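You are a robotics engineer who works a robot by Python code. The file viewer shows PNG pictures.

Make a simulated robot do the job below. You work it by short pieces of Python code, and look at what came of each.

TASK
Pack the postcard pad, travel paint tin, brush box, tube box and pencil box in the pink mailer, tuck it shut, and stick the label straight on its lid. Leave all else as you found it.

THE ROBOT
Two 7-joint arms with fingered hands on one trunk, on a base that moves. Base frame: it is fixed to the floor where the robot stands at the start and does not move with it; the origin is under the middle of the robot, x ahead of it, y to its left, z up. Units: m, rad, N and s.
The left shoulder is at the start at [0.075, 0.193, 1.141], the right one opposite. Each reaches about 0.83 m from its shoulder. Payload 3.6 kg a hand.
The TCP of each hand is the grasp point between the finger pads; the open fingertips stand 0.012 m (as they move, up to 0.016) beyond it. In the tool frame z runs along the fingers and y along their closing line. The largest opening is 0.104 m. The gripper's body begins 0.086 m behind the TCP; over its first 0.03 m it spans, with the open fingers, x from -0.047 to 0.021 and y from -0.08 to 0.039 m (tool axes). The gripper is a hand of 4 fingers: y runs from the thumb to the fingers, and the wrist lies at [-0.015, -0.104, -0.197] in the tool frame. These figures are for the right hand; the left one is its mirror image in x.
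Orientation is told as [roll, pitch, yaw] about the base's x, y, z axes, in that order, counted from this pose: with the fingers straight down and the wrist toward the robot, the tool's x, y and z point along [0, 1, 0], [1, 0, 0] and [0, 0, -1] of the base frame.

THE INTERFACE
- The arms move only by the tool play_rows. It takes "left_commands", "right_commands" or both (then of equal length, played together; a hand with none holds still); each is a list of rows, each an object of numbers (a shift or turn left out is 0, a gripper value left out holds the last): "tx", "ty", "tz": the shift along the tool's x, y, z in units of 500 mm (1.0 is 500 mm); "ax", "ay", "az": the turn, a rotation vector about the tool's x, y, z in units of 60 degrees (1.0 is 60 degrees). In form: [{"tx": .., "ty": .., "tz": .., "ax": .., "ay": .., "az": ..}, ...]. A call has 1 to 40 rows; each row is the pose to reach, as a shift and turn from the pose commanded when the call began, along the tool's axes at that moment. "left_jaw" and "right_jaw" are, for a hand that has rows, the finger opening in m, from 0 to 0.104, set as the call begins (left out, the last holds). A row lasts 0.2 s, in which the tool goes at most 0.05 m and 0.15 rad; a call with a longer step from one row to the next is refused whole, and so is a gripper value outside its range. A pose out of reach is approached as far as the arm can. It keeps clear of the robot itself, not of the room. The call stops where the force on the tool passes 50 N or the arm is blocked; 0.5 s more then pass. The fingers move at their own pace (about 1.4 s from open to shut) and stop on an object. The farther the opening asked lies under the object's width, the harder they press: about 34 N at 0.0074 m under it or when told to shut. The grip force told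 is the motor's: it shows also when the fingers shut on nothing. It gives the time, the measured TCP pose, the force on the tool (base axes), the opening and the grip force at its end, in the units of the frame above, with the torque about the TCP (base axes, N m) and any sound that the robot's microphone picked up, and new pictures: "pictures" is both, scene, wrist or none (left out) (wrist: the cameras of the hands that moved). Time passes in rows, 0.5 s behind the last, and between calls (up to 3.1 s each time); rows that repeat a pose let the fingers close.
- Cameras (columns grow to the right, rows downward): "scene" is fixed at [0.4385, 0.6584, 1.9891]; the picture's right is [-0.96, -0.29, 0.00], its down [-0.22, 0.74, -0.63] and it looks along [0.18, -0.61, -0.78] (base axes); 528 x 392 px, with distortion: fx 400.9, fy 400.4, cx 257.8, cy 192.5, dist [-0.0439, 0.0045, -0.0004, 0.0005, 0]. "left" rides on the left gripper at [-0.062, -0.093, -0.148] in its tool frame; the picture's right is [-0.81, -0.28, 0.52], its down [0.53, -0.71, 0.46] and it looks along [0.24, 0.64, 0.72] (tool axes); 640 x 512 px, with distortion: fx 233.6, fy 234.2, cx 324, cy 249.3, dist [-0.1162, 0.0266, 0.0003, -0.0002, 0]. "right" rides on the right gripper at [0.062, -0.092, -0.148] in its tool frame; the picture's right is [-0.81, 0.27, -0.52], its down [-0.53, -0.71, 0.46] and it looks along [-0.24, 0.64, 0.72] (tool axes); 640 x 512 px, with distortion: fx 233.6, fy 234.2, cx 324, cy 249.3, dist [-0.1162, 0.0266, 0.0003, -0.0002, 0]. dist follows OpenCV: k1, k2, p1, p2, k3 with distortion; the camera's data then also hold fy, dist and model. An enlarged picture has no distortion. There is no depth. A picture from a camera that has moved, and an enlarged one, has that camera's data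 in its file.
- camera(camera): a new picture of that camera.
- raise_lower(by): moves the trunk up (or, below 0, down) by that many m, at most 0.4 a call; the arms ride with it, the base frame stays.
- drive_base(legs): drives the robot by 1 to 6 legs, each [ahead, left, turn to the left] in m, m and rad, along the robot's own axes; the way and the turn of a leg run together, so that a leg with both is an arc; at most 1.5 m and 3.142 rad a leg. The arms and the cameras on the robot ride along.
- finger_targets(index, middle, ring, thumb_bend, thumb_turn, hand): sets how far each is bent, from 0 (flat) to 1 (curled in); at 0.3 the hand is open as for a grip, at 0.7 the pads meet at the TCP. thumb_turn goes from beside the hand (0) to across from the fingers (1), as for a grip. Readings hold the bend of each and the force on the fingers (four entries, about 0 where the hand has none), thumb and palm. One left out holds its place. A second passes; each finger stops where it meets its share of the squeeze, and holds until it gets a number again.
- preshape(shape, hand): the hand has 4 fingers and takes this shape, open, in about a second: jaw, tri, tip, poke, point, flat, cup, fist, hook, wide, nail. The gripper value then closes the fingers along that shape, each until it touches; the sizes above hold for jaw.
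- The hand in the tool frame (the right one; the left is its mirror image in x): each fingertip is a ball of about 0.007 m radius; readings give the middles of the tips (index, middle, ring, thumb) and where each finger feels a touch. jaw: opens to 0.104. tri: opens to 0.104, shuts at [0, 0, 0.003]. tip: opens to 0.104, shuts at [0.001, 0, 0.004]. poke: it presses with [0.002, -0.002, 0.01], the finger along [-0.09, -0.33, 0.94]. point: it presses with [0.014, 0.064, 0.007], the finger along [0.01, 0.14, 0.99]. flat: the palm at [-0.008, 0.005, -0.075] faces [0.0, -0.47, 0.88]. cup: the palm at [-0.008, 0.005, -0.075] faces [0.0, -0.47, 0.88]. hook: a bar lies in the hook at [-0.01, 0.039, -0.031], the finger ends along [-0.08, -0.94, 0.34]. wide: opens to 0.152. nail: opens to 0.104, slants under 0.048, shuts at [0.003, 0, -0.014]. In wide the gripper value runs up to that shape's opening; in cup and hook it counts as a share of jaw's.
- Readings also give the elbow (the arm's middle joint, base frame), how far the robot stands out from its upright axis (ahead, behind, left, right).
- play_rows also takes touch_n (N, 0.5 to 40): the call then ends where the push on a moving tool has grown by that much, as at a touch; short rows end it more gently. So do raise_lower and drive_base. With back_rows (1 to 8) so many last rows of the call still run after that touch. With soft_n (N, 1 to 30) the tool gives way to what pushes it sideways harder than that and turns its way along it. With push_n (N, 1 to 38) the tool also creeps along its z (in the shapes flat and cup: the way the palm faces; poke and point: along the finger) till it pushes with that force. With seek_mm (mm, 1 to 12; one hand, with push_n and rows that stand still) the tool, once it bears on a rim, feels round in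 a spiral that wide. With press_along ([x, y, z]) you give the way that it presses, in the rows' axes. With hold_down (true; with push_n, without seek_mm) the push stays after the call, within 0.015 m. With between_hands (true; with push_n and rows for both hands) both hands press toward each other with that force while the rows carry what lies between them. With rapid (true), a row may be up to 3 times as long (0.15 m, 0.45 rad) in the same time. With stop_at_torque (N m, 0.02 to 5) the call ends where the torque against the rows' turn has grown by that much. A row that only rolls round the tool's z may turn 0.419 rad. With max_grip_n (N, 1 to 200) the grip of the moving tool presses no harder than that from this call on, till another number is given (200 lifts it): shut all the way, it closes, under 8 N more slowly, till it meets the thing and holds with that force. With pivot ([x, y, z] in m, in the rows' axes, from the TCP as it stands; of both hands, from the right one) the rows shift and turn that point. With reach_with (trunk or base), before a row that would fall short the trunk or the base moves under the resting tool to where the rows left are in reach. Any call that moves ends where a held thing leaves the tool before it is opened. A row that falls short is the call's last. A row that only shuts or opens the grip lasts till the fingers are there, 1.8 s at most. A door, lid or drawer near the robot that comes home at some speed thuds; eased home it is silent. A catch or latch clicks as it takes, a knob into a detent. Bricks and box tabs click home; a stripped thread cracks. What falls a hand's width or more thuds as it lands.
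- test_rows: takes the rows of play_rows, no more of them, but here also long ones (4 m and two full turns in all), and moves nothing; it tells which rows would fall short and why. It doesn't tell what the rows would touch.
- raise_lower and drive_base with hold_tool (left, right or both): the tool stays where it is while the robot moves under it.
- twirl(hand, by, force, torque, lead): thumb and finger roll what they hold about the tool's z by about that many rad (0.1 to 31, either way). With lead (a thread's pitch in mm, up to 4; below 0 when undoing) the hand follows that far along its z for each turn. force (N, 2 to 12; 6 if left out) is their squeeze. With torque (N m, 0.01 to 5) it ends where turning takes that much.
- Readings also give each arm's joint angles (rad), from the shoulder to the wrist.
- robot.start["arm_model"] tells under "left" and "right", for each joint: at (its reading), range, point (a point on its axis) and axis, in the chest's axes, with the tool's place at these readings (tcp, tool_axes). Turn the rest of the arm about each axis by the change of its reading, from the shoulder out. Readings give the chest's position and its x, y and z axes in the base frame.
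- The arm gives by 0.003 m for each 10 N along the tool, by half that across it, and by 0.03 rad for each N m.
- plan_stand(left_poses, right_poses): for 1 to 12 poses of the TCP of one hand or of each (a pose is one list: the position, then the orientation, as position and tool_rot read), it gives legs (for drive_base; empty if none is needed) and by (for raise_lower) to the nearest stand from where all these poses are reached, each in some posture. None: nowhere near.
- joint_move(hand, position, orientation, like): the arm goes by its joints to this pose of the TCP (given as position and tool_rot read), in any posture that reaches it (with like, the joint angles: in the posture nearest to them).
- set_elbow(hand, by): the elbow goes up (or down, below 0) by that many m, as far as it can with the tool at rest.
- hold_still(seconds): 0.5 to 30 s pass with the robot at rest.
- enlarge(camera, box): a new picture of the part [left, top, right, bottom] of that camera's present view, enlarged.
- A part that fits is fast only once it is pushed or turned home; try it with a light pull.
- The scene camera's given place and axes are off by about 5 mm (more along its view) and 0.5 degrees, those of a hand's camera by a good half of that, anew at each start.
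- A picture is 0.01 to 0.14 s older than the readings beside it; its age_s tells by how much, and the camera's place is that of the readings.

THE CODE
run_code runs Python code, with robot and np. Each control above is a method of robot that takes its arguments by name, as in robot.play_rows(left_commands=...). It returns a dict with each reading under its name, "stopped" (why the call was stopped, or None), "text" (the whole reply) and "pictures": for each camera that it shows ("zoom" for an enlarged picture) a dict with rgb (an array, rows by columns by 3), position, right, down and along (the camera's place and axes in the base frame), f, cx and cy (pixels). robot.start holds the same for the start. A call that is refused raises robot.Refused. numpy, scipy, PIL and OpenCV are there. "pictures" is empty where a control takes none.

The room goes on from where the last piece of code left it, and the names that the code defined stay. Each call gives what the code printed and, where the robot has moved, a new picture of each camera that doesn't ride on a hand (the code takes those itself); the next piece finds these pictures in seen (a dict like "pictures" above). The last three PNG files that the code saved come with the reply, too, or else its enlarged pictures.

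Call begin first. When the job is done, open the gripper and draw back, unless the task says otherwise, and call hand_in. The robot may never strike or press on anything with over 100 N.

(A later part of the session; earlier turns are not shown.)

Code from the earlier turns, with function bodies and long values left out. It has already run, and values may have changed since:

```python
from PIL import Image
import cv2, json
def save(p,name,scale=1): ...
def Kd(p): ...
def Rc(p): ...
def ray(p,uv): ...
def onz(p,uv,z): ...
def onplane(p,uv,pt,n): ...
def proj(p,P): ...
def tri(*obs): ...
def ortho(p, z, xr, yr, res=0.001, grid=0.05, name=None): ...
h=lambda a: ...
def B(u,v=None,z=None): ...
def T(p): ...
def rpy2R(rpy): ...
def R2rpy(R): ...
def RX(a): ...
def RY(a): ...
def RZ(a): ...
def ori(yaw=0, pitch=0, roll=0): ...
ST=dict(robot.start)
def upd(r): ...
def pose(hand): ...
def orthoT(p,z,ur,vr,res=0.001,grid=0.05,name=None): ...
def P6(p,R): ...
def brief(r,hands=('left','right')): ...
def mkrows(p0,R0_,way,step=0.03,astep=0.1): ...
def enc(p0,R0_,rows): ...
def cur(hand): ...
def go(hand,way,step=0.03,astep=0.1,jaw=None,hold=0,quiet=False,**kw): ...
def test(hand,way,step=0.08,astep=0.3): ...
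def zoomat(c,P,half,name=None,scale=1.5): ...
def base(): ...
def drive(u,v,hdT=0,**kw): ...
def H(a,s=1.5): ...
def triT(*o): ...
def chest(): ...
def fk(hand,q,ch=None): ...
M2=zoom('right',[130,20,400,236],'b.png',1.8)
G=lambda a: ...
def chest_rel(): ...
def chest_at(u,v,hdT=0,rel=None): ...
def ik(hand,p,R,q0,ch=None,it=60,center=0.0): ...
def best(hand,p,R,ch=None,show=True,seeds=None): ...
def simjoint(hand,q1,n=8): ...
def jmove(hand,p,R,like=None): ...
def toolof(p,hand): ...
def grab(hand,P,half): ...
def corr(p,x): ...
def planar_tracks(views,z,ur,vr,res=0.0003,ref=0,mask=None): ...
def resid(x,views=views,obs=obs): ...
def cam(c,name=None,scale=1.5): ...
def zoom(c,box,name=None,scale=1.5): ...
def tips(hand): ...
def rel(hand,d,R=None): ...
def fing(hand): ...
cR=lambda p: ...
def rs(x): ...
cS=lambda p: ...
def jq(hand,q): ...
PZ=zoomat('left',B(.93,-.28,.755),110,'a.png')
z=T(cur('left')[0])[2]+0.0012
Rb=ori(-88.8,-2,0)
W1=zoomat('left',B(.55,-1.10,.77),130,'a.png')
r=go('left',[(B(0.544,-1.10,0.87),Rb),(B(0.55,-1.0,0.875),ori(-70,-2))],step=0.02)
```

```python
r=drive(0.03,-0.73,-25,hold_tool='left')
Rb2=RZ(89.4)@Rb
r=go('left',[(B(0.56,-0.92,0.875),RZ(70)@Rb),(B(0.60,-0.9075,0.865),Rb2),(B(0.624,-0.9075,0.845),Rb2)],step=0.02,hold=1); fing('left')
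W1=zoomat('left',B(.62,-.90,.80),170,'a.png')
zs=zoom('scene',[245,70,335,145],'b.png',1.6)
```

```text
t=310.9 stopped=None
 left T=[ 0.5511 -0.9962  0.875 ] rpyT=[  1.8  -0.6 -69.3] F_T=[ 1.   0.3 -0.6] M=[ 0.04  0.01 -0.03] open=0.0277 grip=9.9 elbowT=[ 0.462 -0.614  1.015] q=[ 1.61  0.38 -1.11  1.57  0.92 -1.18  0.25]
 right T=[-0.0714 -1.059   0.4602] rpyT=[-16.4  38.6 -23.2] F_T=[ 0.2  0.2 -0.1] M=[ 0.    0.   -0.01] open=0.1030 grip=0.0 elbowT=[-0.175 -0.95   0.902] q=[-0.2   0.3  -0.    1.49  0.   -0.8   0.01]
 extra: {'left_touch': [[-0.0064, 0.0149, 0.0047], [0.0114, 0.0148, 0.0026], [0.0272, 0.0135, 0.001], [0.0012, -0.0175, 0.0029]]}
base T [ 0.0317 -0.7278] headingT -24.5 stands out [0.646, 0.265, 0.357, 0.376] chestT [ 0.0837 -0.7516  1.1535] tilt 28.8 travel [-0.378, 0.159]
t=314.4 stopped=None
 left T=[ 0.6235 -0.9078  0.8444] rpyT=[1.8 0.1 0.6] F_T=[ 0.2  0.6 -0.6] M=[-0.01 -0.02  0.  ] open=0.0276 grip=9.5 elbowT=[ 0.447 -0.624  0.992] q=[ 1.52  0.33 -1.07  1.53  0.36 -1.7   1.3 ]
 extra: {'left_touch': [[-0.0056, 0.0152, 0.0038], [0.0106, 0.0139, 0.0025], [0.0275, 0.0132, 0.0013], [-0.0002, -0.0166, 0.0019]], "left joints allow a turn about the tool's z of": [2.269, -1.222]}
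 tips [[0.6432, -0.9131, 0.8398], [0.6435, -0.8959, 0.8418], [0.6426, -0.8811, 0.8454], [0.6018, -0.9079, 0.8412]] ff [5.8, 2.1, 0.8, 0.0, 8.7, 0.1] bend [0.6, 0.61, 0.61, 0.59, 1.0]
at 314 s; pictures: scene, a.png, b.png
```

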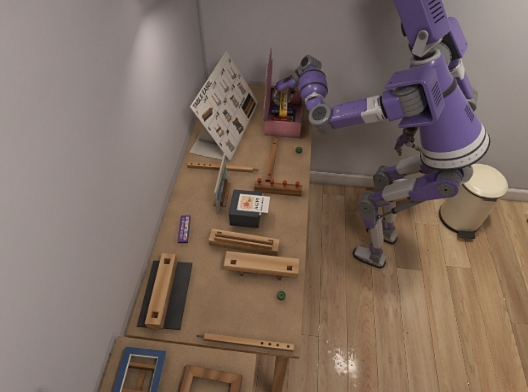

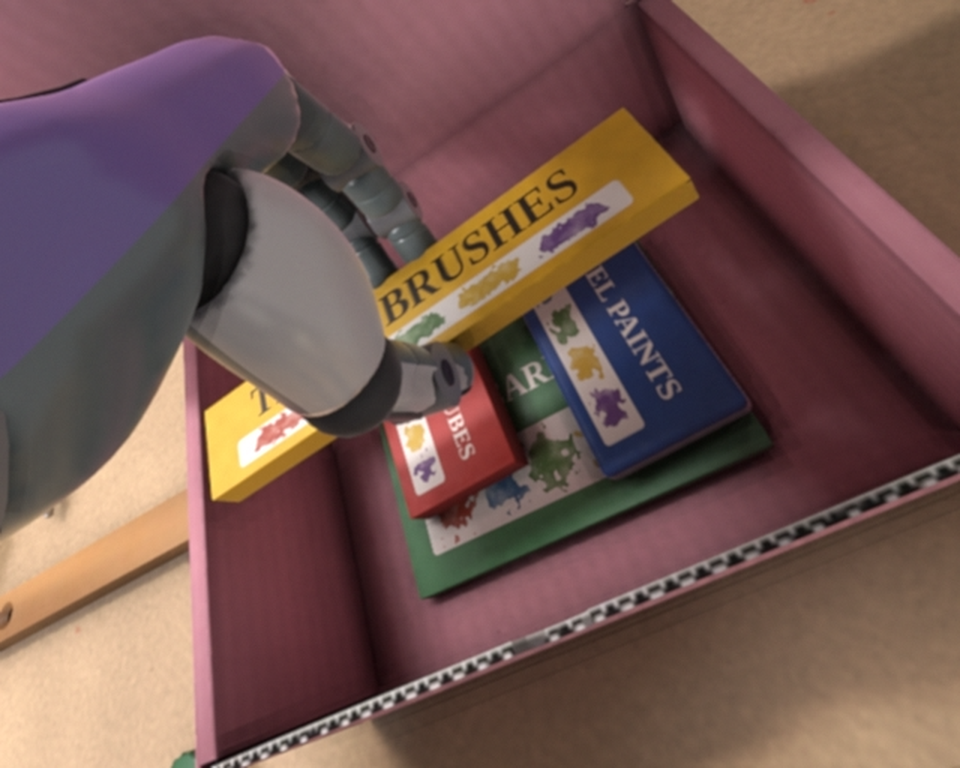

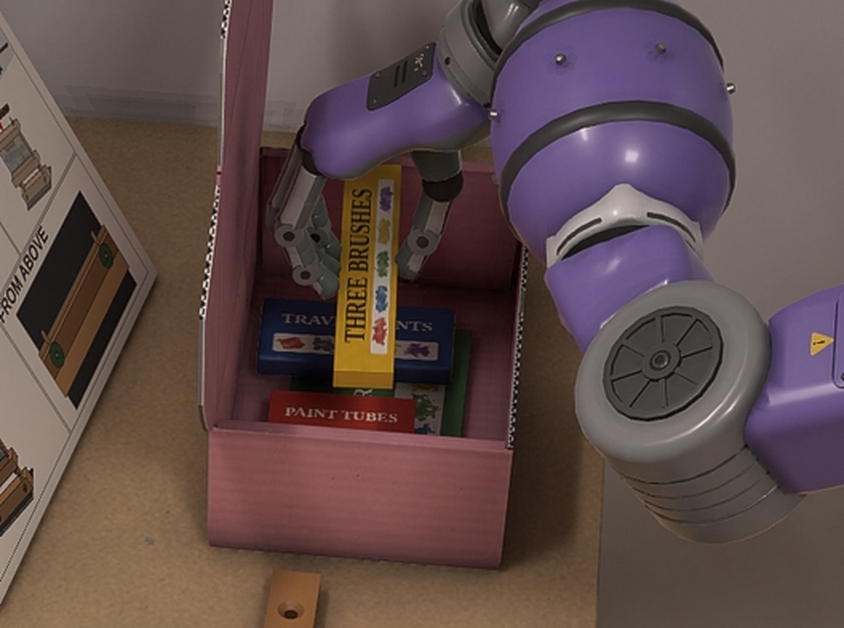

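```python
r=go('left',(B(0.627,-0.9075,0.795),Rb2),step=0.005,touch_n=2.5)
if not r['stopped']: r=go('left',(B(0.628,-0.9075,0.772),Rb2),step=0.002,touch_n=2.5)
fing('left')
if pose('left')[0][2]<0.785:
    r=go('left',rel('left',(0,0,0.0005)),jaw=0.042,hold=4); fing('left')
    r=go('left',rel('left',(-0.002,0,0.025)),step=0.005,quiet=True)
    r=go('left',[(B(0.60,-0.90,0.88),Rb2),(B(0.53,-0.82,0.92),ori(-10,-5))],step=0.02)
    W1=zoomat('left',B(.62,-.90,.77),130,'b.png')
```

```text
t=317.1 stopped=None
 left T=[ 0.6261 -0.9082  0.796 ] rpyT=[1.8 0.1 0.6] F_T=[ 0.3 -1.   0. ] M=[0.04 0.03 0.02] open=0.0276 grip=10.0 elbowT=[ 0.44  -0.624  0.974] q=[ 1.45  0.32 -1.09  1.44  0.3  -1.58  1.31]
 extra: {'left_touch': [[-0.0069, 0.0147, 0.0045], [0.0101, 0.0136, 0.0034], [0.0281, 0.0133, 0.0025], [0.0002, -0.0169, 0.0031]], "left joints allow a turn about the tool's z of": [2.269, -1.222]}
t=319.9 stopped=stopped in row 12 (left hand): the force on the tool changed by as much as was asked; the commanded pose now lies on the row's line, as far along as the tool got
 left T=[ 0.6273 -0.9086  0.7777] rpyT=[1.9 0.1 0.6] F_T=[ 0.8 -0.   1.5] M=[-0.01 -0.05 -0.01] open=0.0265 grip=9.3 elbowT=[ 0.434 -0.628  0.968] q=[ 1.43  0.31 -1.1   1.4   0.28 -1.54  1.32]
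 extra: {'left_touch': [[-0.0077, 0.0162, 0.0053], [0.0113, 0.014, 0.003], [0.0275, 0.0131, 0.0012], [0.0005, -0.0171, 0.003]], "left joints allow a turn about the tool's z of": [2.094, -1.047], 'stopped in row 12 (left hand)': "the force on the tool changed by as much as was asked; the commanded pose now lies on the row's line, as far along as the tool got"}
 tips [[0.6461, -0.914, 0.7741], [0.6474, -0.8967, 0.7751], [0.6446, -0.8803, 0.7786], [0.6045, -0.9091, 0.7743]] ff [6.9, 1.6, 2.1, 0.2, 9.2, 0.1] bend [0.6, 0.61, 0.62, 0.59, 1.0]
t=321.9 stopped=None
 left T=[ 0.6271 -0.907   0.7784] rpyT=[1.8 0.1 0.6] F_T=[-0.6 -0.5  0.3] M=[0.01 0.01 0.02] open=0.0419 grip=0.0 elbowT=[ 0.433 -0.623  0.966] q=[ 1.43  0.31 -1.1   1.41  0.28 -1.54  1.32]
 extra: {'left_mean force': [0.15, 0.4, -0.08], 'right_mean force': [-0.35, 0.01, -0.1], "left joints allow a turn about the tool's z of": [2.094, -1.047]}
 tips [[0.6555, -0.9127, 0.774], [0.6557, -0.895, 0.7747], [0.6559, -0.878, 0.7781], [0.5985, -0.9075, 0.7758]] ff [0.1, 0.0, 0.0, 0.0, 0.0, 0.1] bend [0.54, 0.53, 0.53, 0.54, 1.0]
t=326.1 stopped=None
 left T=[ 0.5297 -0.8172  0.9174] rpyT=[  1.2  -5.2 -10.2] F_T=[-0.1 -0.8  0.4] M=[-0.01  0.   -0.01] open=0.0419 grip=0.0 elbowT=[ 0.448 -0.522  0.991] q=[ 1.42  0.64 -0.96  2.26  0.44 -1.94  1.29]
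 extra: {"left joints allow a turn about the tool's z of": [4.363, -1.396]}
at 326 s; pictures: scene, b.png
```

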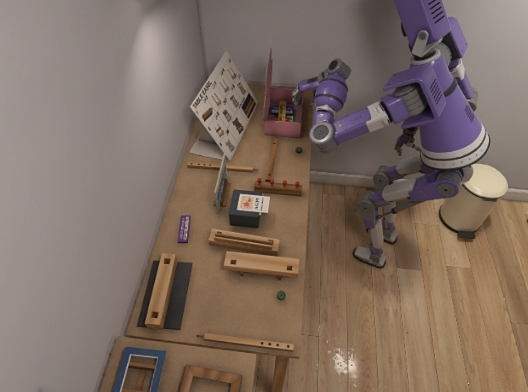

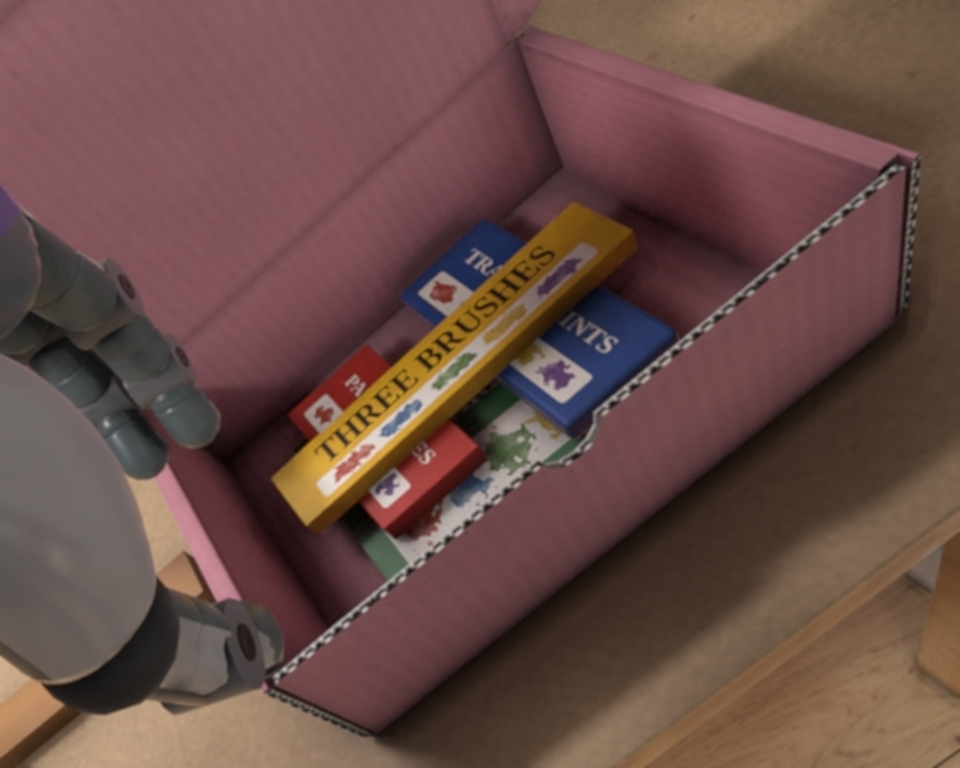

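```python
r=go('left',(B(0.50,-0.78,0.96),ori(-15,-5)),quiet=True)
r=drive(0.06,-0.40,0)
r=drive(0.30,-0.38,0)
Rn=ori(8,0,-4)
best('left',B(0.92,-0.227,0.752),Rn,seeds=[ST['left_joint angles']])
r=go('left',[(B(0.90,-0.17,0.92),ori(0,0,0))],hold=1,jaw=0.05)
PZ2=zoomat('left',B(.92,-.227,.75),80,'a.png')
```

```text
t=331.8 stopped=None
 left T=[ 0.5101 -0.2575  0.9589] rpyT=[ 1.3 -4.8  9. ] F_T=[ 1.  -0.3 -0.3] M=[-0.03  0.01 -0.03] open=0.0419 grip=0.0 elbowT=[ 0.346 -0.003  1.036] q=[ 1.54  0.81 -0.96  2.46  0.68 -1.96  1.35]
 right T=[ 0.1008 -0.7446  0.4589] rpyT=[-16.4  38.6   0.6] F_T=[-1.1 -0.4  0.4] M=[0.04 0.01 0.  ] open=0.1030 grip=0.1 elbowT=[-0.04  -0.685  0.903] q=[-0.2   0.3  -0.    1.49  0.   -0.8   0.01]
base T [ 0.0576 -0.4052] headingT -0.6 stands out [0.507, 0.265, 0.475, 0.376] chestT [ 0.1166 -0.4025  1.1529] tilt 29.5 travel [-0.377, 0.159]
t=333.9 stopped=None
 left T=[ 0.7536 -0.2304  0.959 ] rpyT=[ 1.3 -4.8  9.4] F_T=[-0.2 -0.1  0.6] M=[-0.03 -0.   -0.03] open=0.0419 grip=0.0 elbowT=[0.588 0.025 1.033] q=[ 1.54  0.81 -0.96  2.46  0.68 -1.96  1.35]
 right T=[ 0.3477 -0.7193  0.4577] rpyT=[-16.4  38.6   0.9] F_T=[ 0.5  0.4 -0.8] M=[-0.01 -0.03 -0.01] open=0.1030 grip=0.0 elbowT=[ 0.203 -0.662  0.9  ] q=[-0.2   0.3  -0.    1.49  0.   -0.8   0.01]
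base T [ 0.3039 -0.3777] headingT 0.0 stands out [0.507, 0.265, 0.475, 0.376] chestT [ 0.3624 -0.3775  1.153 ] tilt 29.5 travel [-0.377, 0.159]
  err 0.000 margin 0.89 q=[ 1.38  0.61 -1.12  1.51  0.5  -1.12  1.07] elbowT=[ 0.594 -0.028  0.976] wristT=[ 0.815 -0.213  0.949]
t=335.7 stopped=None
 left T=[ 0.8984 -0.1708  0.9186] rpyT=[ 0.  -0.1  0.2] F_T=[0.1 0.6 0.1] M=[0.   0.01 0.  ] open=0.0482 grip=0.1 elbowT=[0.584 0.033 1.047] q=[ 1.58  0.85 -0.97  1.82  0.82 -1.39  0.81]
 extra: {"left joints allow a turn about the tool's z of": [2.269, -2.443]}
at 336 s; pictures: scene, a.png
```

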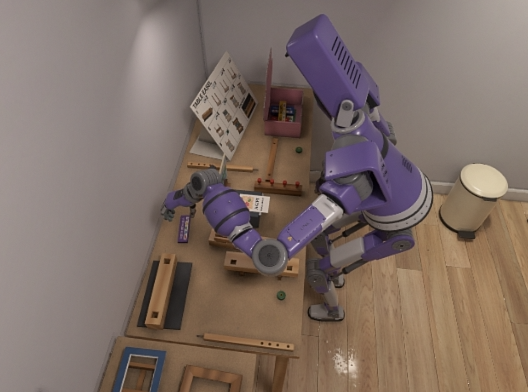

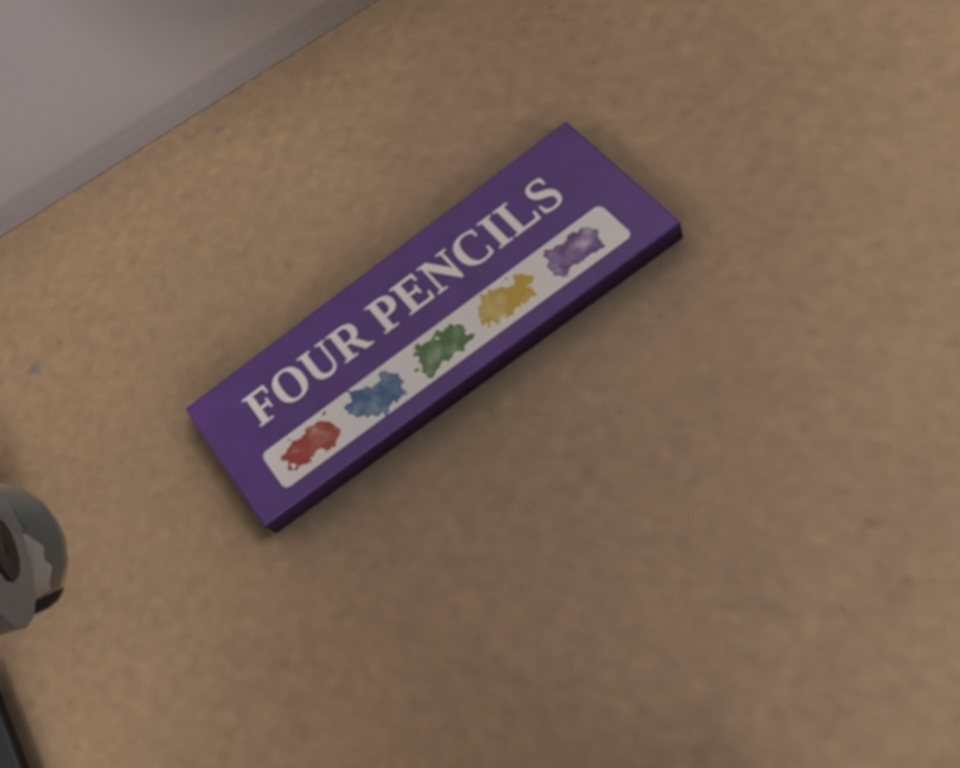

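```python
X=[triT((PZ,H(a)),(PZ2,H(b))) for a,b in [((579,756),(186,410)),((397,368),(567,122)),((474,319),(681,222)),((687,706),(265,524))]]
for x in X: print(x)
a=onz(PZ2,H((681,222)),0.75); print(T(a))
for zz_ in (0.738,0.740,0.742): print(T(onz(PZ2,H((682,237)),zz_)),T(onz(PZ2,H((275,533)),zz_)),T(onz(PZ2,H((265,524)),0.75)))
```

```text
(array([ 0.9337, -0.1666,  0.7636]), [0.0018, 0.0018])
(array([ 0.9509, -0.2805,  0.762 ]), [0.0015, 0.0015])
(array([ 0.9165, -0.285 ,  0.764 ]), [0.0013, 0.0013])
(array([ 0.9004, -0.1717,  0.7635]), [0.002, 0.002])
[ 0.9229 -0.2881  0.75  ]
[ 0.9241 -0.2882  0.738 ] [ 0.9073 -0.1687  0.738 ] [ 0.9066 -0.1698  0.75  ]
[ 0.9234 -0.2878  0.74  ] [ 0.9067 -0.1691  0.74  ] [ 0.9066 -0.1698  0.75  ]
[ 0.9227 -0.2875  0.742 ] [ 0.9061 -0.1694  0.742 ] [ 0.9066 -0.1698  0.75  ]
at 336 s; pictures: none, as the robot has not moved
```

```python
r=go('left',[(B(0.921,-0.222,0.86),Rn),(B(0.9225,-0.229,0.79),Rn)],step=0.015,jaw=0.052,hold=2); fing('left')
PZ3=zoomat('left',B(.92,-.227,.75),110,'a.png')
orthoT(PZ3,0.750,(0.86,1.0),(-0.32,-0.14),0.00025,0.02,'b.png');
zs=zoom('scene',[160,170,260,250],'c.png',1.6)
```

```text
t=338.4 stopped=None
 left T=[ 0.9217 -0.2306  0.7894] rpyT=[-3.8  0.6  8.2] F_T=[ 0.6 -0.2  0.2] M=[0.01 0.02 0.03] open=0.0510 grip=0.1 elbowT=[ 0.597 -0.026  0.98 ] q=[ 1.4   0.61 -1.05  1.58  0.52 -1.23  1.03]
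 extra: {'left_mean force': [-0.18, 0.16, -0.28], 'right_mean force': [0.11, 0.13, 0.04], "left joints allow a turn about the tool's z of": [1.92, -1.745]}
 tips [[0.9556, -0.2326, 0.7856], [0.9534, -0.2154, 0.7838], [0.9512, -0.1976, 0.7863], [0.888, -0.236, 0.7865]] ff [0.0, 0.1, 0.1, 0.0, 0.0, 0.0] bend [0.5, 0.5, 0.5, 0.51, 1.0]
at 338 s; pictures: scene, a.png, b.png, c.png
```

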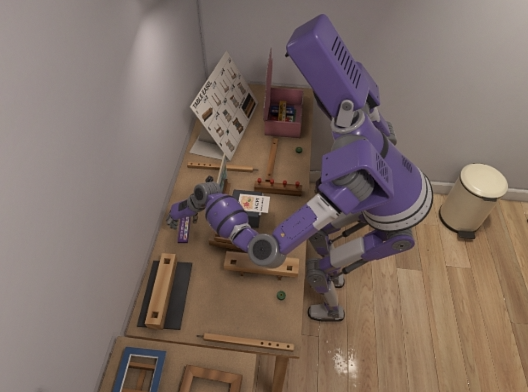

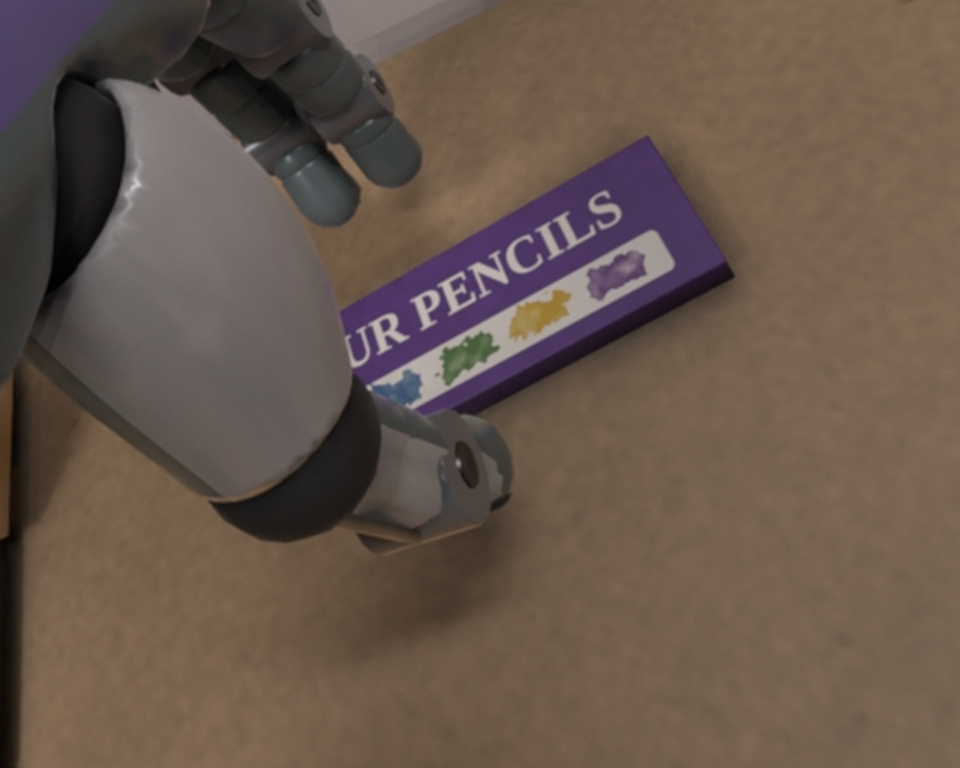

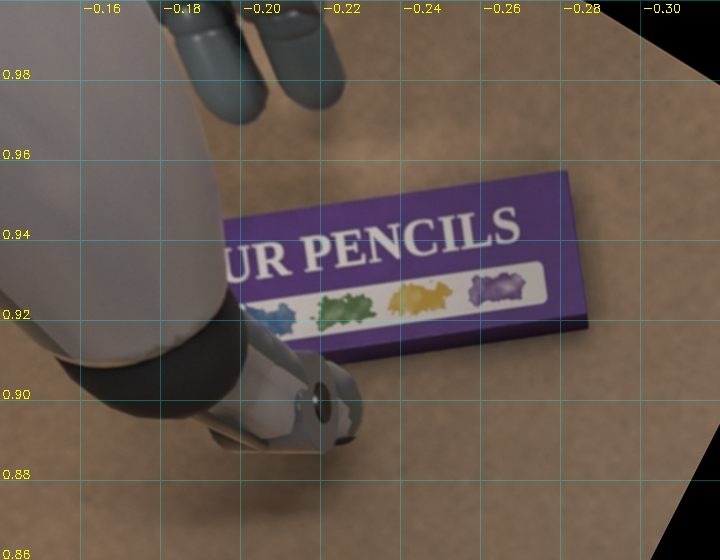

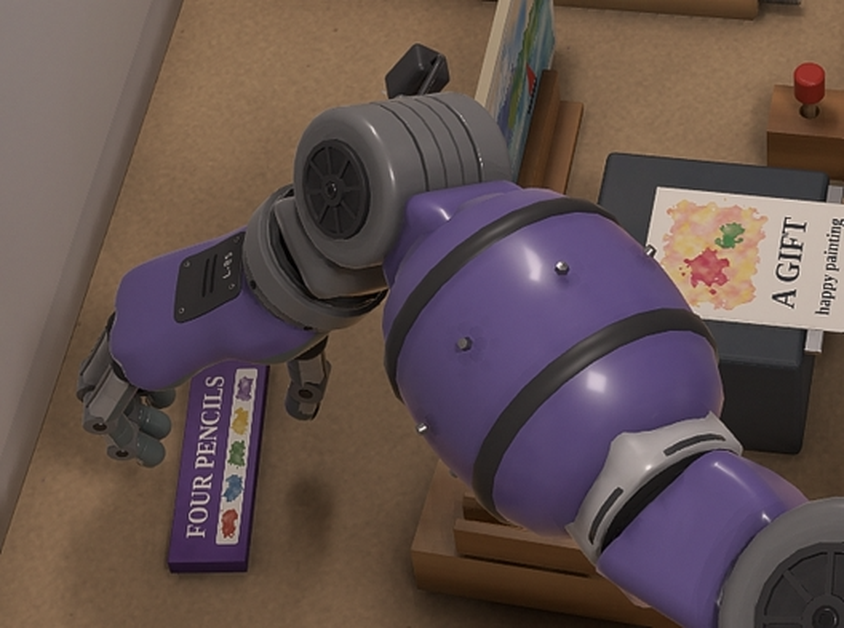

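```python
Rn=ori(8,-1,-2.5)
r=go('left',(B(0.9305,-0.228,0.768),Rn),step=0.005,touch_n=2.5,quiet=True)
r=go('left',(B(0.9305,-0.228,0.745),Rn),step=0.002,touch_n=2.5); fing('left')
if pose('left')[0][2]<0.756:
    r=go('left',rel('left',(0,0,0)),jaw=0.022,hold=7,max_grip_n=7,push_n=4); fing('left')
    r=go('left',rel('left',(0,0,0.02)),step=0.003,hold=5); fing('left')
W1=zoomat('left',B(.93,-.227,.77),110,'a.png')
```

```text
t=342.5 stopped=stopped in row 10 (left hand): the force on the tool changed by as much as was asked; the commanded pose now lies on the row's line, as far along as the tool got
 left T=[ 0.9294 -0.2278  0.7527] rpyT=[-2.8 -0.5  8.2] F_T=[-0.1 -0.9  0.3] M=[ 0.02 -0.04  0.03] open=0.0510 grip=0.1 elbowT=[ 0.596 -0.037  0.971] q=[ 1.37  0.57 -1.09  1.48  0.45 -1.13  1.04]
 extra: {'left_touch': [None, [0.0151, 0.0322, 0.0124], None, None], "left joints allow a turn about the tool's z of": [1.745, -1.571], 'stopped in row 10 (left hand)': "the force on the tool changed by as much as was asked; the commanded pose now lies on the row's line, as far along as the tool got"}
 tips [[0.9634, -0.2297, 0.7494], [0.9612, -0.2124, 0.7479], [0.9589, -0.1947, 0.7507], [0.8958, -0.2331, 0.7491]] ff [0.1, 0.7, 0.1, 0.0, 0.0, 0.1] bend [0.5, 0.5, 0.5, 0.5, 1.0]
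t=345.3 stopped=None
 left T=[ 0.9291 -0.2286  0.7512] rpyT=[-2.8 -0.5  8.2] F_T=[-0.6  0.5  4. ] M=[0.03 0.05 0.  ] open=0.0321 grip=6.8 elbowT=[ 0.597 -0.041  0.969] q=[ 1.36  0.57 -1.08  1.47  0.45 -1.13  1.04]
 extra: {'left_mean force': [-0.71, 0.11, 3.97], 'left_touch': [[-0.0074, 0.017, 0.004], [0.0139, 0.0194, 0.0066], [0.0272, 0.0158, 0.0021], [-0.0011, -0.0214, 0.0058]], 'right_mean force': [0.16, 0.24, 0.11], "left joints allow a turn about the tool's z of": [1.571, -1.571]}
 tips [[0.9519, -0.232, 0.748], [0.9502, -0.2152, 0.7469], [0.947, -0.1985, 0.7496], [0.9053, -0.2319, 0.7487]] ff [3.3, 2.8, 0.8, 0.1, 7.6, 0.0] bend [0.58, 0.58, 0.59, 0.57, 1.0]
t=347.8 stopped=None
 left T=[ 0.9309 -0.2289  0.7709] rpyT=[-2.8 -0.4  8.2] F_T=[ 0.2 -0.4  0.3] M=[-0.05  0.02  0.03] open=0.0320 grip=7.0 elbowT=[ 0.597 -0.036  0.975] q=[ 1.38  0.58 -1.07  1.51  0.48 -1.17  1.03]
 extra: {'left_mean force': [0.13, -0.04, -0.06], 'left_touch': [[-0.0055, 0.0174, 0.0037], [0.0116, 0.0169, 0.0044], [0.0267, 0.017, 0.0009], [-0.0003, -0.0186, 0.0032]], 'right_mean force': [0.25, 0.15, -0.14], "left joints allow a turn about the tool's z of": [1.745, -1.571]}
 tips [[0.9538, -0.2323, 0.7677], [0.9521, -0.2155, 0.7666], [0.9489, -0.1988, 0.7692], [0.9072, -0.2323, 0.7684]] ff [3.3, 1.9, 1.2, 0.0, 6.4, 0.1] bend [0.58, 0.58, 0.59, 0.58, 1.0]
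at 348 s; pictures: scene, a.png
```

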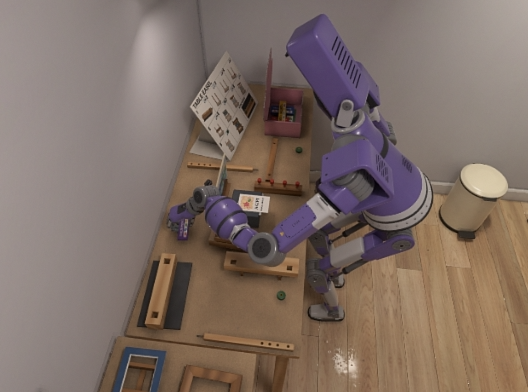

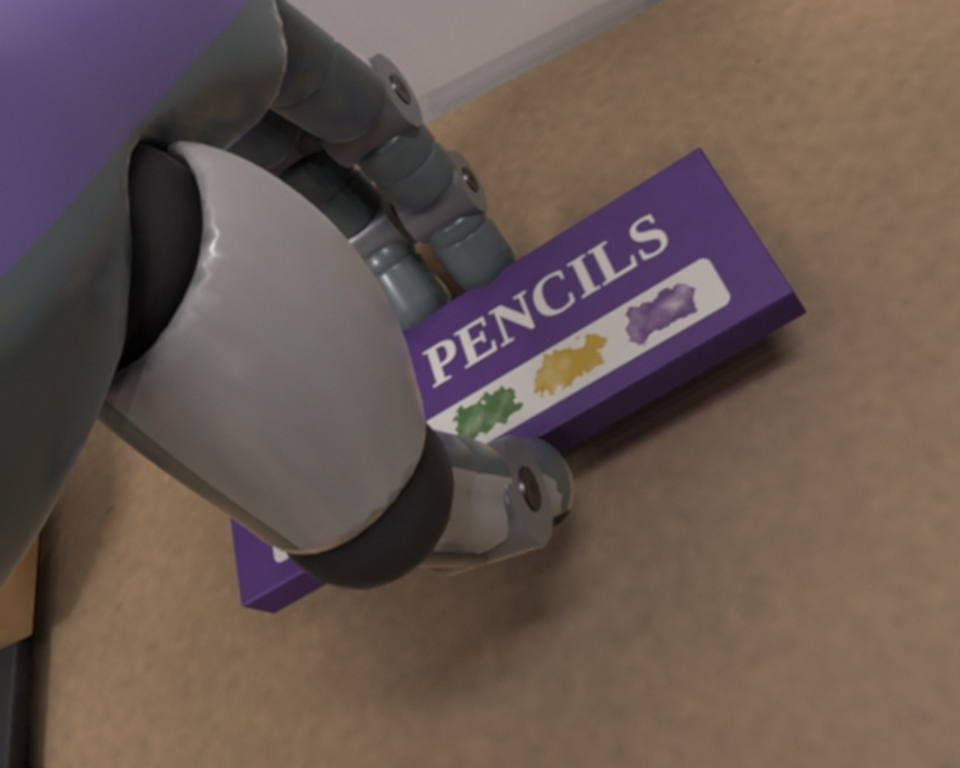

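```python
r=go('left',[(B(0.925,-0.22,0.92),Rn),(B(0.80,-0.28,0.93),Rn)],step=0.025,quiet=True)
if not r['stopped']:
    r=drive(0.05,-0.42,0); 
    r=drive(0.03,-0.73,-25)
    Rn2=RZ(-7.4)@Rn
    r=go('left',[(B(0.60,-0.906,0.88),Rn2),(B(0.626,-0.906,0.84),Rn2)],step=0.02,hold=2); fing('left')
    W1=zoomat('left',B(.62,-.90,.79),150,'a.png')
    orthoT(W1,0.779,(0.52,0.72),(-1.04,-0.77),0.0003,0.02,'b.png');
```

```text
t=352.9 stopped=None
 left T=[ 0.5475 -0.3219  0.9285] rpyT=[-2.5 -0.8  7.9] F_T=[-0.2 -0.1  0.4] M=[-0.01 -0.01 -0.01] open=0.0327 grip=7.2 elbowT=[ 0.359 -0.057  1.017] q=[ 1.53  0.66 -1.01  2.21  0.63 -1.82  1.3 ]
 right T=[ 0.0928 -0.7595  0.4586] rpyT=[-16.4  38.6   0.7] F_T=[0.2 0.1 0.2] M=[ 0.02 -0.05  0.02] open=0.1030 grip=0.0 elbowT=[-0.047 -0.704  0.901] q=[-0.2   0.3  -0.    1.49  0.   -0.79  0.01]
 extra: {'left_touch': [[-0.0058, 0.0167, 0.0044], [0.0109, 0.0177, 0.0029], [0.0271, 0.0177, 0.0009], [0.0014, -0.0193, 0.0038]]}
base T [ 0.0519 -0.4198] headingT -0.4 stands out [0.553, 0.265, 0.437, 0.376] chestT [ 0.11   -0.417   1.1553] tilt 29.4 travel [-0.378, 0.158]
t=357.5 stopped=None
 left T=[ 0.5229 -0.8378  0.9283] rpyT=[ -2.5  -0.8 -16.1] F_T=[-0.2 -0.5 -0.3] M=[-0.01 -0.02  0.02] open=0.0323 grip=6.8 elbowT=[ 0.46  -0.518  1.015] q=[ 1.53  0.66 -1.01  2.21  0.63 -1.82  1.3 ]
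 right T=[-0.0704 -1.055   0.4595] rpyT=[-16.4  38.6 -23. ] F_T=[ 0.1  0.3 -0.4] M=[-0.01 -0.01  0.01] open=0.1030 grip=0.1 elbowT=[-0.178 -0.947  0.901] q=[-0.2   0.3  -0.    1.49  0.   -0.79  0.01]
 extra: {'left_touch': [[-0.0061, 0.0166, 0.0043], [0.0108, 0.0168, 0.0035], [0.0277, 0.0167, 0.0011], [0.001, -0.0192, 0.0037]]}
base T [ 0.0253 -0.7302] headingT -24.3 stands out [0.553, 0.265, 0.437, 0.376] chestT [ 0.0841 -0.7496  1.1556] tilt 28.8 travel [-0.378, 0.158]
t=359.7 stopped=None
 left T=[ 0.626  -0.9058  0.8394] rpyT=[-2.6 -0.7  0.5] F_T=[ 0.4 -0.5  0.7] M=[-0.01 -0.01 -0.01] open=0.0323 grip=6.8 elbowT=[ 0.452 -0.602  0.995] q=[ 1.52  0.38 -1.11  1.56  0.39 -1.6   1.37]
 extra: {'left_mean force': [0.37, -0.47, -0.32], 'left_touch': [[-0.0063, 0.0168, 0.0039], [0.0107, 0.0174, 0.0027], [0.0279, 0.0168, 0.0013], [0.0004, -0.0187, 0.0024]], 'right_mean force': [0.26, 0.07, 0.19], "left joints allow a turn about the tool's z of": [2.269, -1.396]}
 tips [[0.6482, -0.9122, 0.8363], [0.6481, -0.8948, 0.8361], [0.6473, -0.8779, 0.8377], [0.6024, -0.9053, 0.8355]] ff [3.3, 2.2, 0.9, 0.1, 6.1, 0.1] bend [0.58, 0.59, 0.59, 0.58, 1.0]
at 360 s; pictures: scene, a.png, b.png
```

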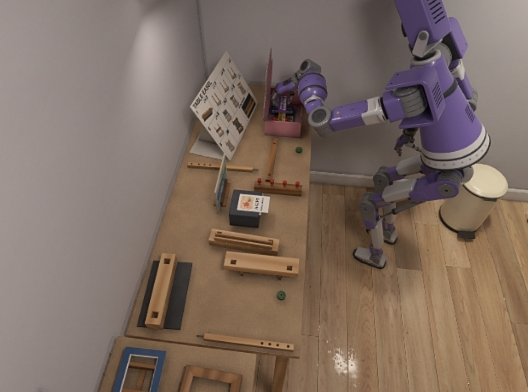

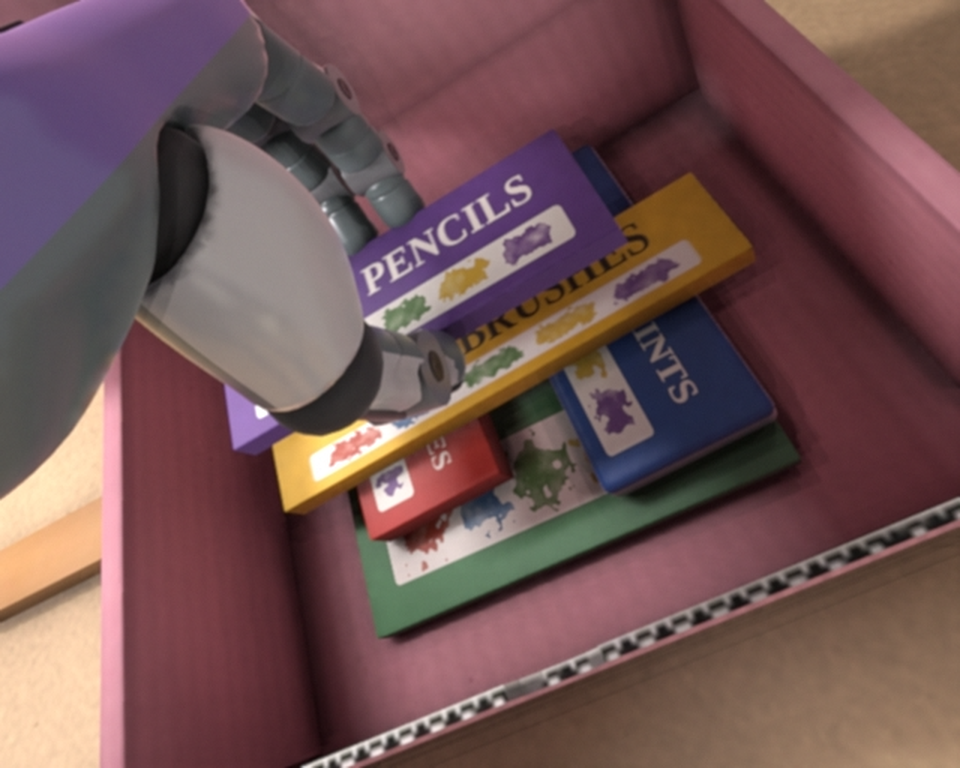

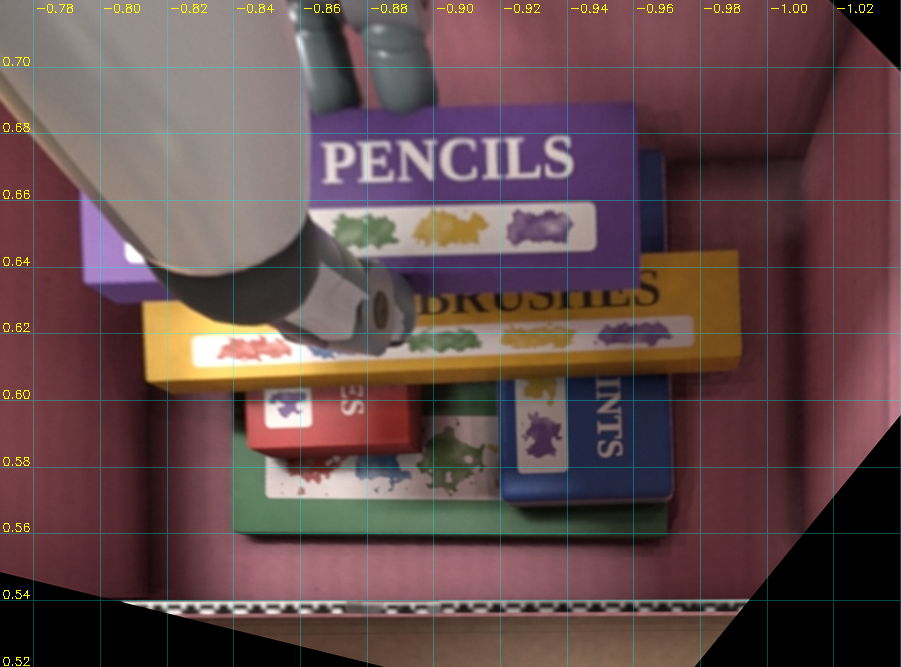

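```python
Rn2=RZ(-6.4)@Rn
r=go('left',(B(0.626,-0.906,0.805),Rn2),step=0.005,touch_n=2.5,quiet=True)
if not r['stopped']: r=go('left',(B(0.626,-0.906,0.7885),Rn2),step=0.0015,touch_n=1.5)
fing('left')
r=go('left',rel('left',(0,0,0.0003)),jaw=0.046,hold=4,quiet=True); fing('left')
r=go('left',rel('left',(-0.001,0,0.025)),step=0.005,quiet=True)
r=go('left',[(B(0.60,-0.90,0.88),Rn2),(B(0.53,-0.82,0.92),ori(-10,-5))],step=0.02,quiet=True)
W1=zoomat('left',B(.62,-.90,.77),130,'a.png')
LV=cam('left','b.png')
```

```text
t=364.1 stopped=None
 left T=[ 0.6249 -0.906   0.7879] rpyT=[-2.8 -0.7  1.5] F_T=[-0.7  0.8 -0.2] M=[0.03 0.   0.  ] open=0.0323 grip=7.2 elbowT=[ 0.443 -0.605  0.979] q=[ 1.46  0.36 -1.16  1.48  0.33 -1.5   1.42]
 extra: {'left_touch': [[-0.0056, 0.017, 0.0049], [0.0117, 0.0163, 0.0024], [0.0276, 0.0176, 0.0006], [0.0023, -0.0186, 0.0032]], "left joints allow a turn about the tool's z of": [2.269, -1.222]}
 tips [[0.6472, -0.912, 0.7848], [0.6467, -0.8946, 0.7846], [0.6457, -0.8777, 0.7861], [0.6012, -0.9059, 0.784]] ff [3.3, 2.1, 0.9, 0.1, 6.2, 0.0] bend [0.58, 0.59, 0.59, 0.58, 1.0]
 tips [[0.6545, -0.9111, 0.785], [0.6554, -0.8949, 0.7835], [0.654, -0.877, 0.7869], [0.5939, -0.9069, 0.7843]] ff [0.0, 0.0, 0.0, 0.1, 0.0, 0.0] bend [0.52, 0.52, 0.52, 0.52, 1.0]
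at 370 s; pictures: scene, a.png, b.png
```

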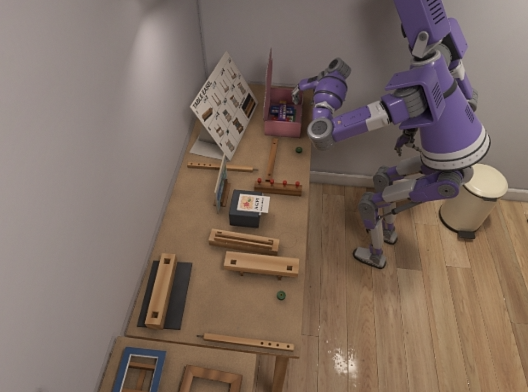

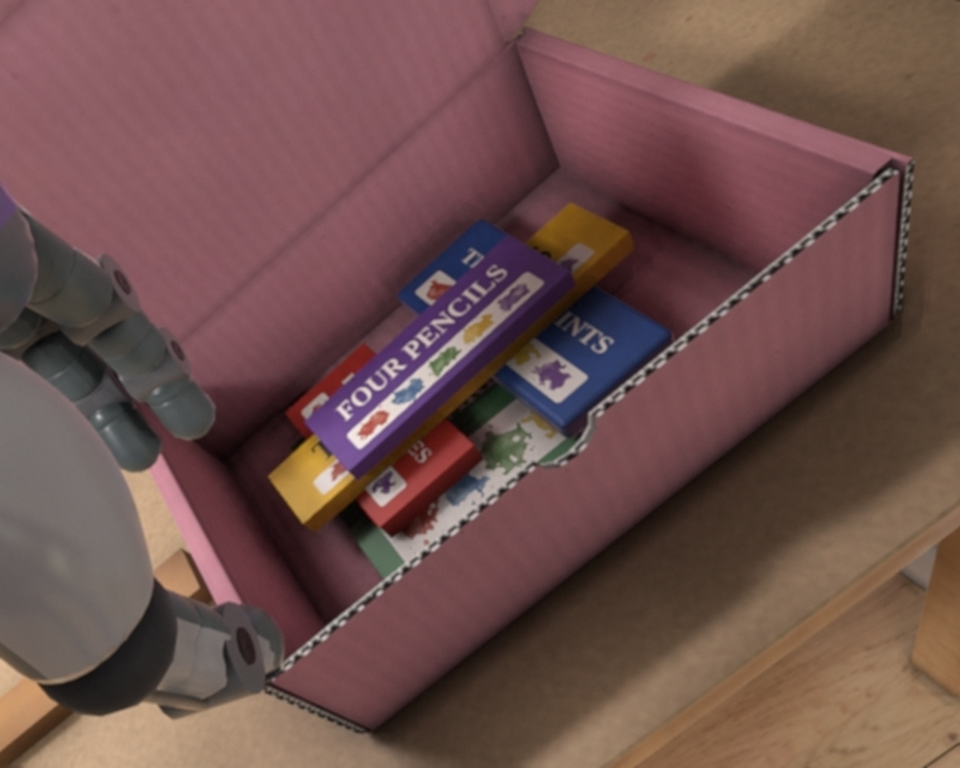

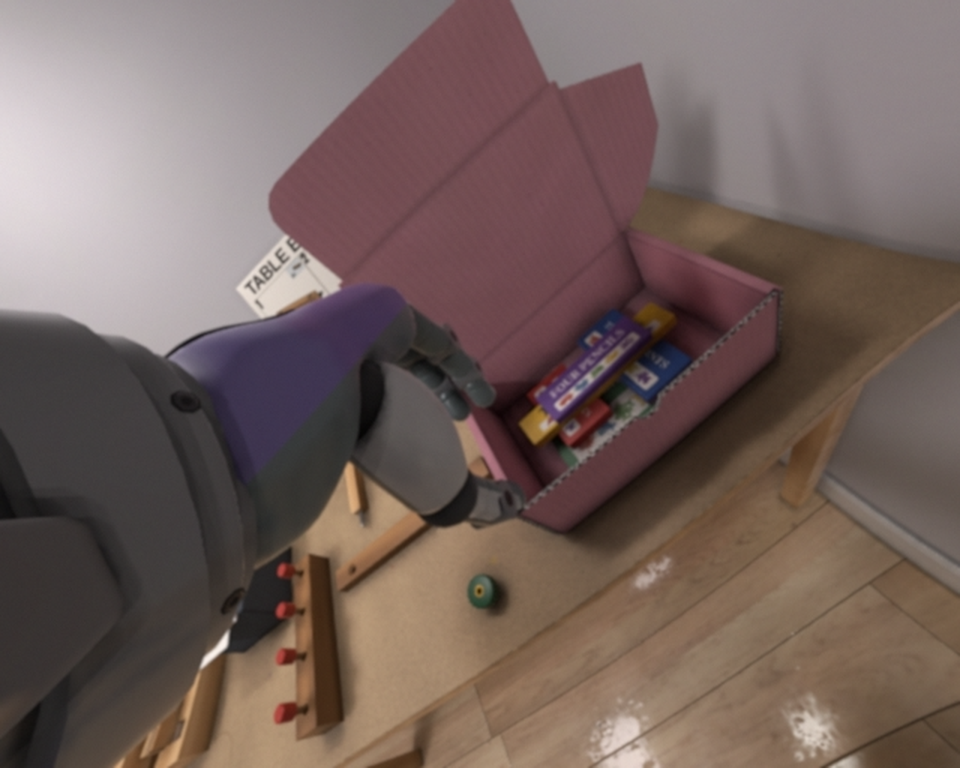

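```python
def planeview(p,o,ex,ey,xr,yr,res=0.0004,grid=0.02,name=None):
    # table-frame plane o + x*ex + y*ey ; picture right = +x, up = +y
    xs=np.arange(xr[0],xr[1],res); ys=np.arange(yr[1],yr[0],-res)
    X,Y=np.meshgrid(xs,ys); P=np.array(o)+X.reshape(-1,1)*np.array(ex)+Y.reshape(-1,1)*np.array(ey)
    uv=proj(p,B(P)).astype(np.float32)
    im=cv2.remap(np.ascontiguousarray(p['rgb']),uv[:,0].reshape(X.shape),uv[:,1].reshape(X.shape),cv2.INTER_CUBIC); ov=im.copy()
    if grid:
        for gx in np.arange(np.ceil(xr[0]/grid)*grid,xr[1],grid):
            c_=int(round((gx-xr[0])/res)); cv2.line(ov,(c_,0),(c_,im.shape[0]),(0,255,255),1)
            for i in(im,ov): cv2.putText(i,'%.2f'%gx,(c_+2,12),0,0.35,(255,255,0),1)
        for gy in np.arange(np.ceil(yr[0]/grid)*grid,yr[1],grid):
            r_=int(round((yr[1]-gy)/res)); cv2.line(ov,(0,r_),(im.shape[1],r_),(0,255,255),1)
            for i in(im,ov): cv2.putText(i,'%.2f'%gy,(2,r_-2),0,0.35,(255,255,0),1)
        im=cv2.addWeighted(im,0.75,ov,0.25,0)
    if name: Image.fromarray(im).save(name)
    return im
planeview(cR(M2),(0.693,-0.9025,0.826),(0.012,-1,0),(0.012,0,1),(-0.21,0.21),(-0.03,0.25),name='a.png');
LZ=zoom('left',[170,0,470,240])
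planeview(LZ,(0.693,-0.9025,0.826),(0.012,-1,0),(0.012,0,1),(-0.21,0.21),(-0.03,0.25),name='b.png');
```

```text
at 370 s; pictures: a.png, b.png
```

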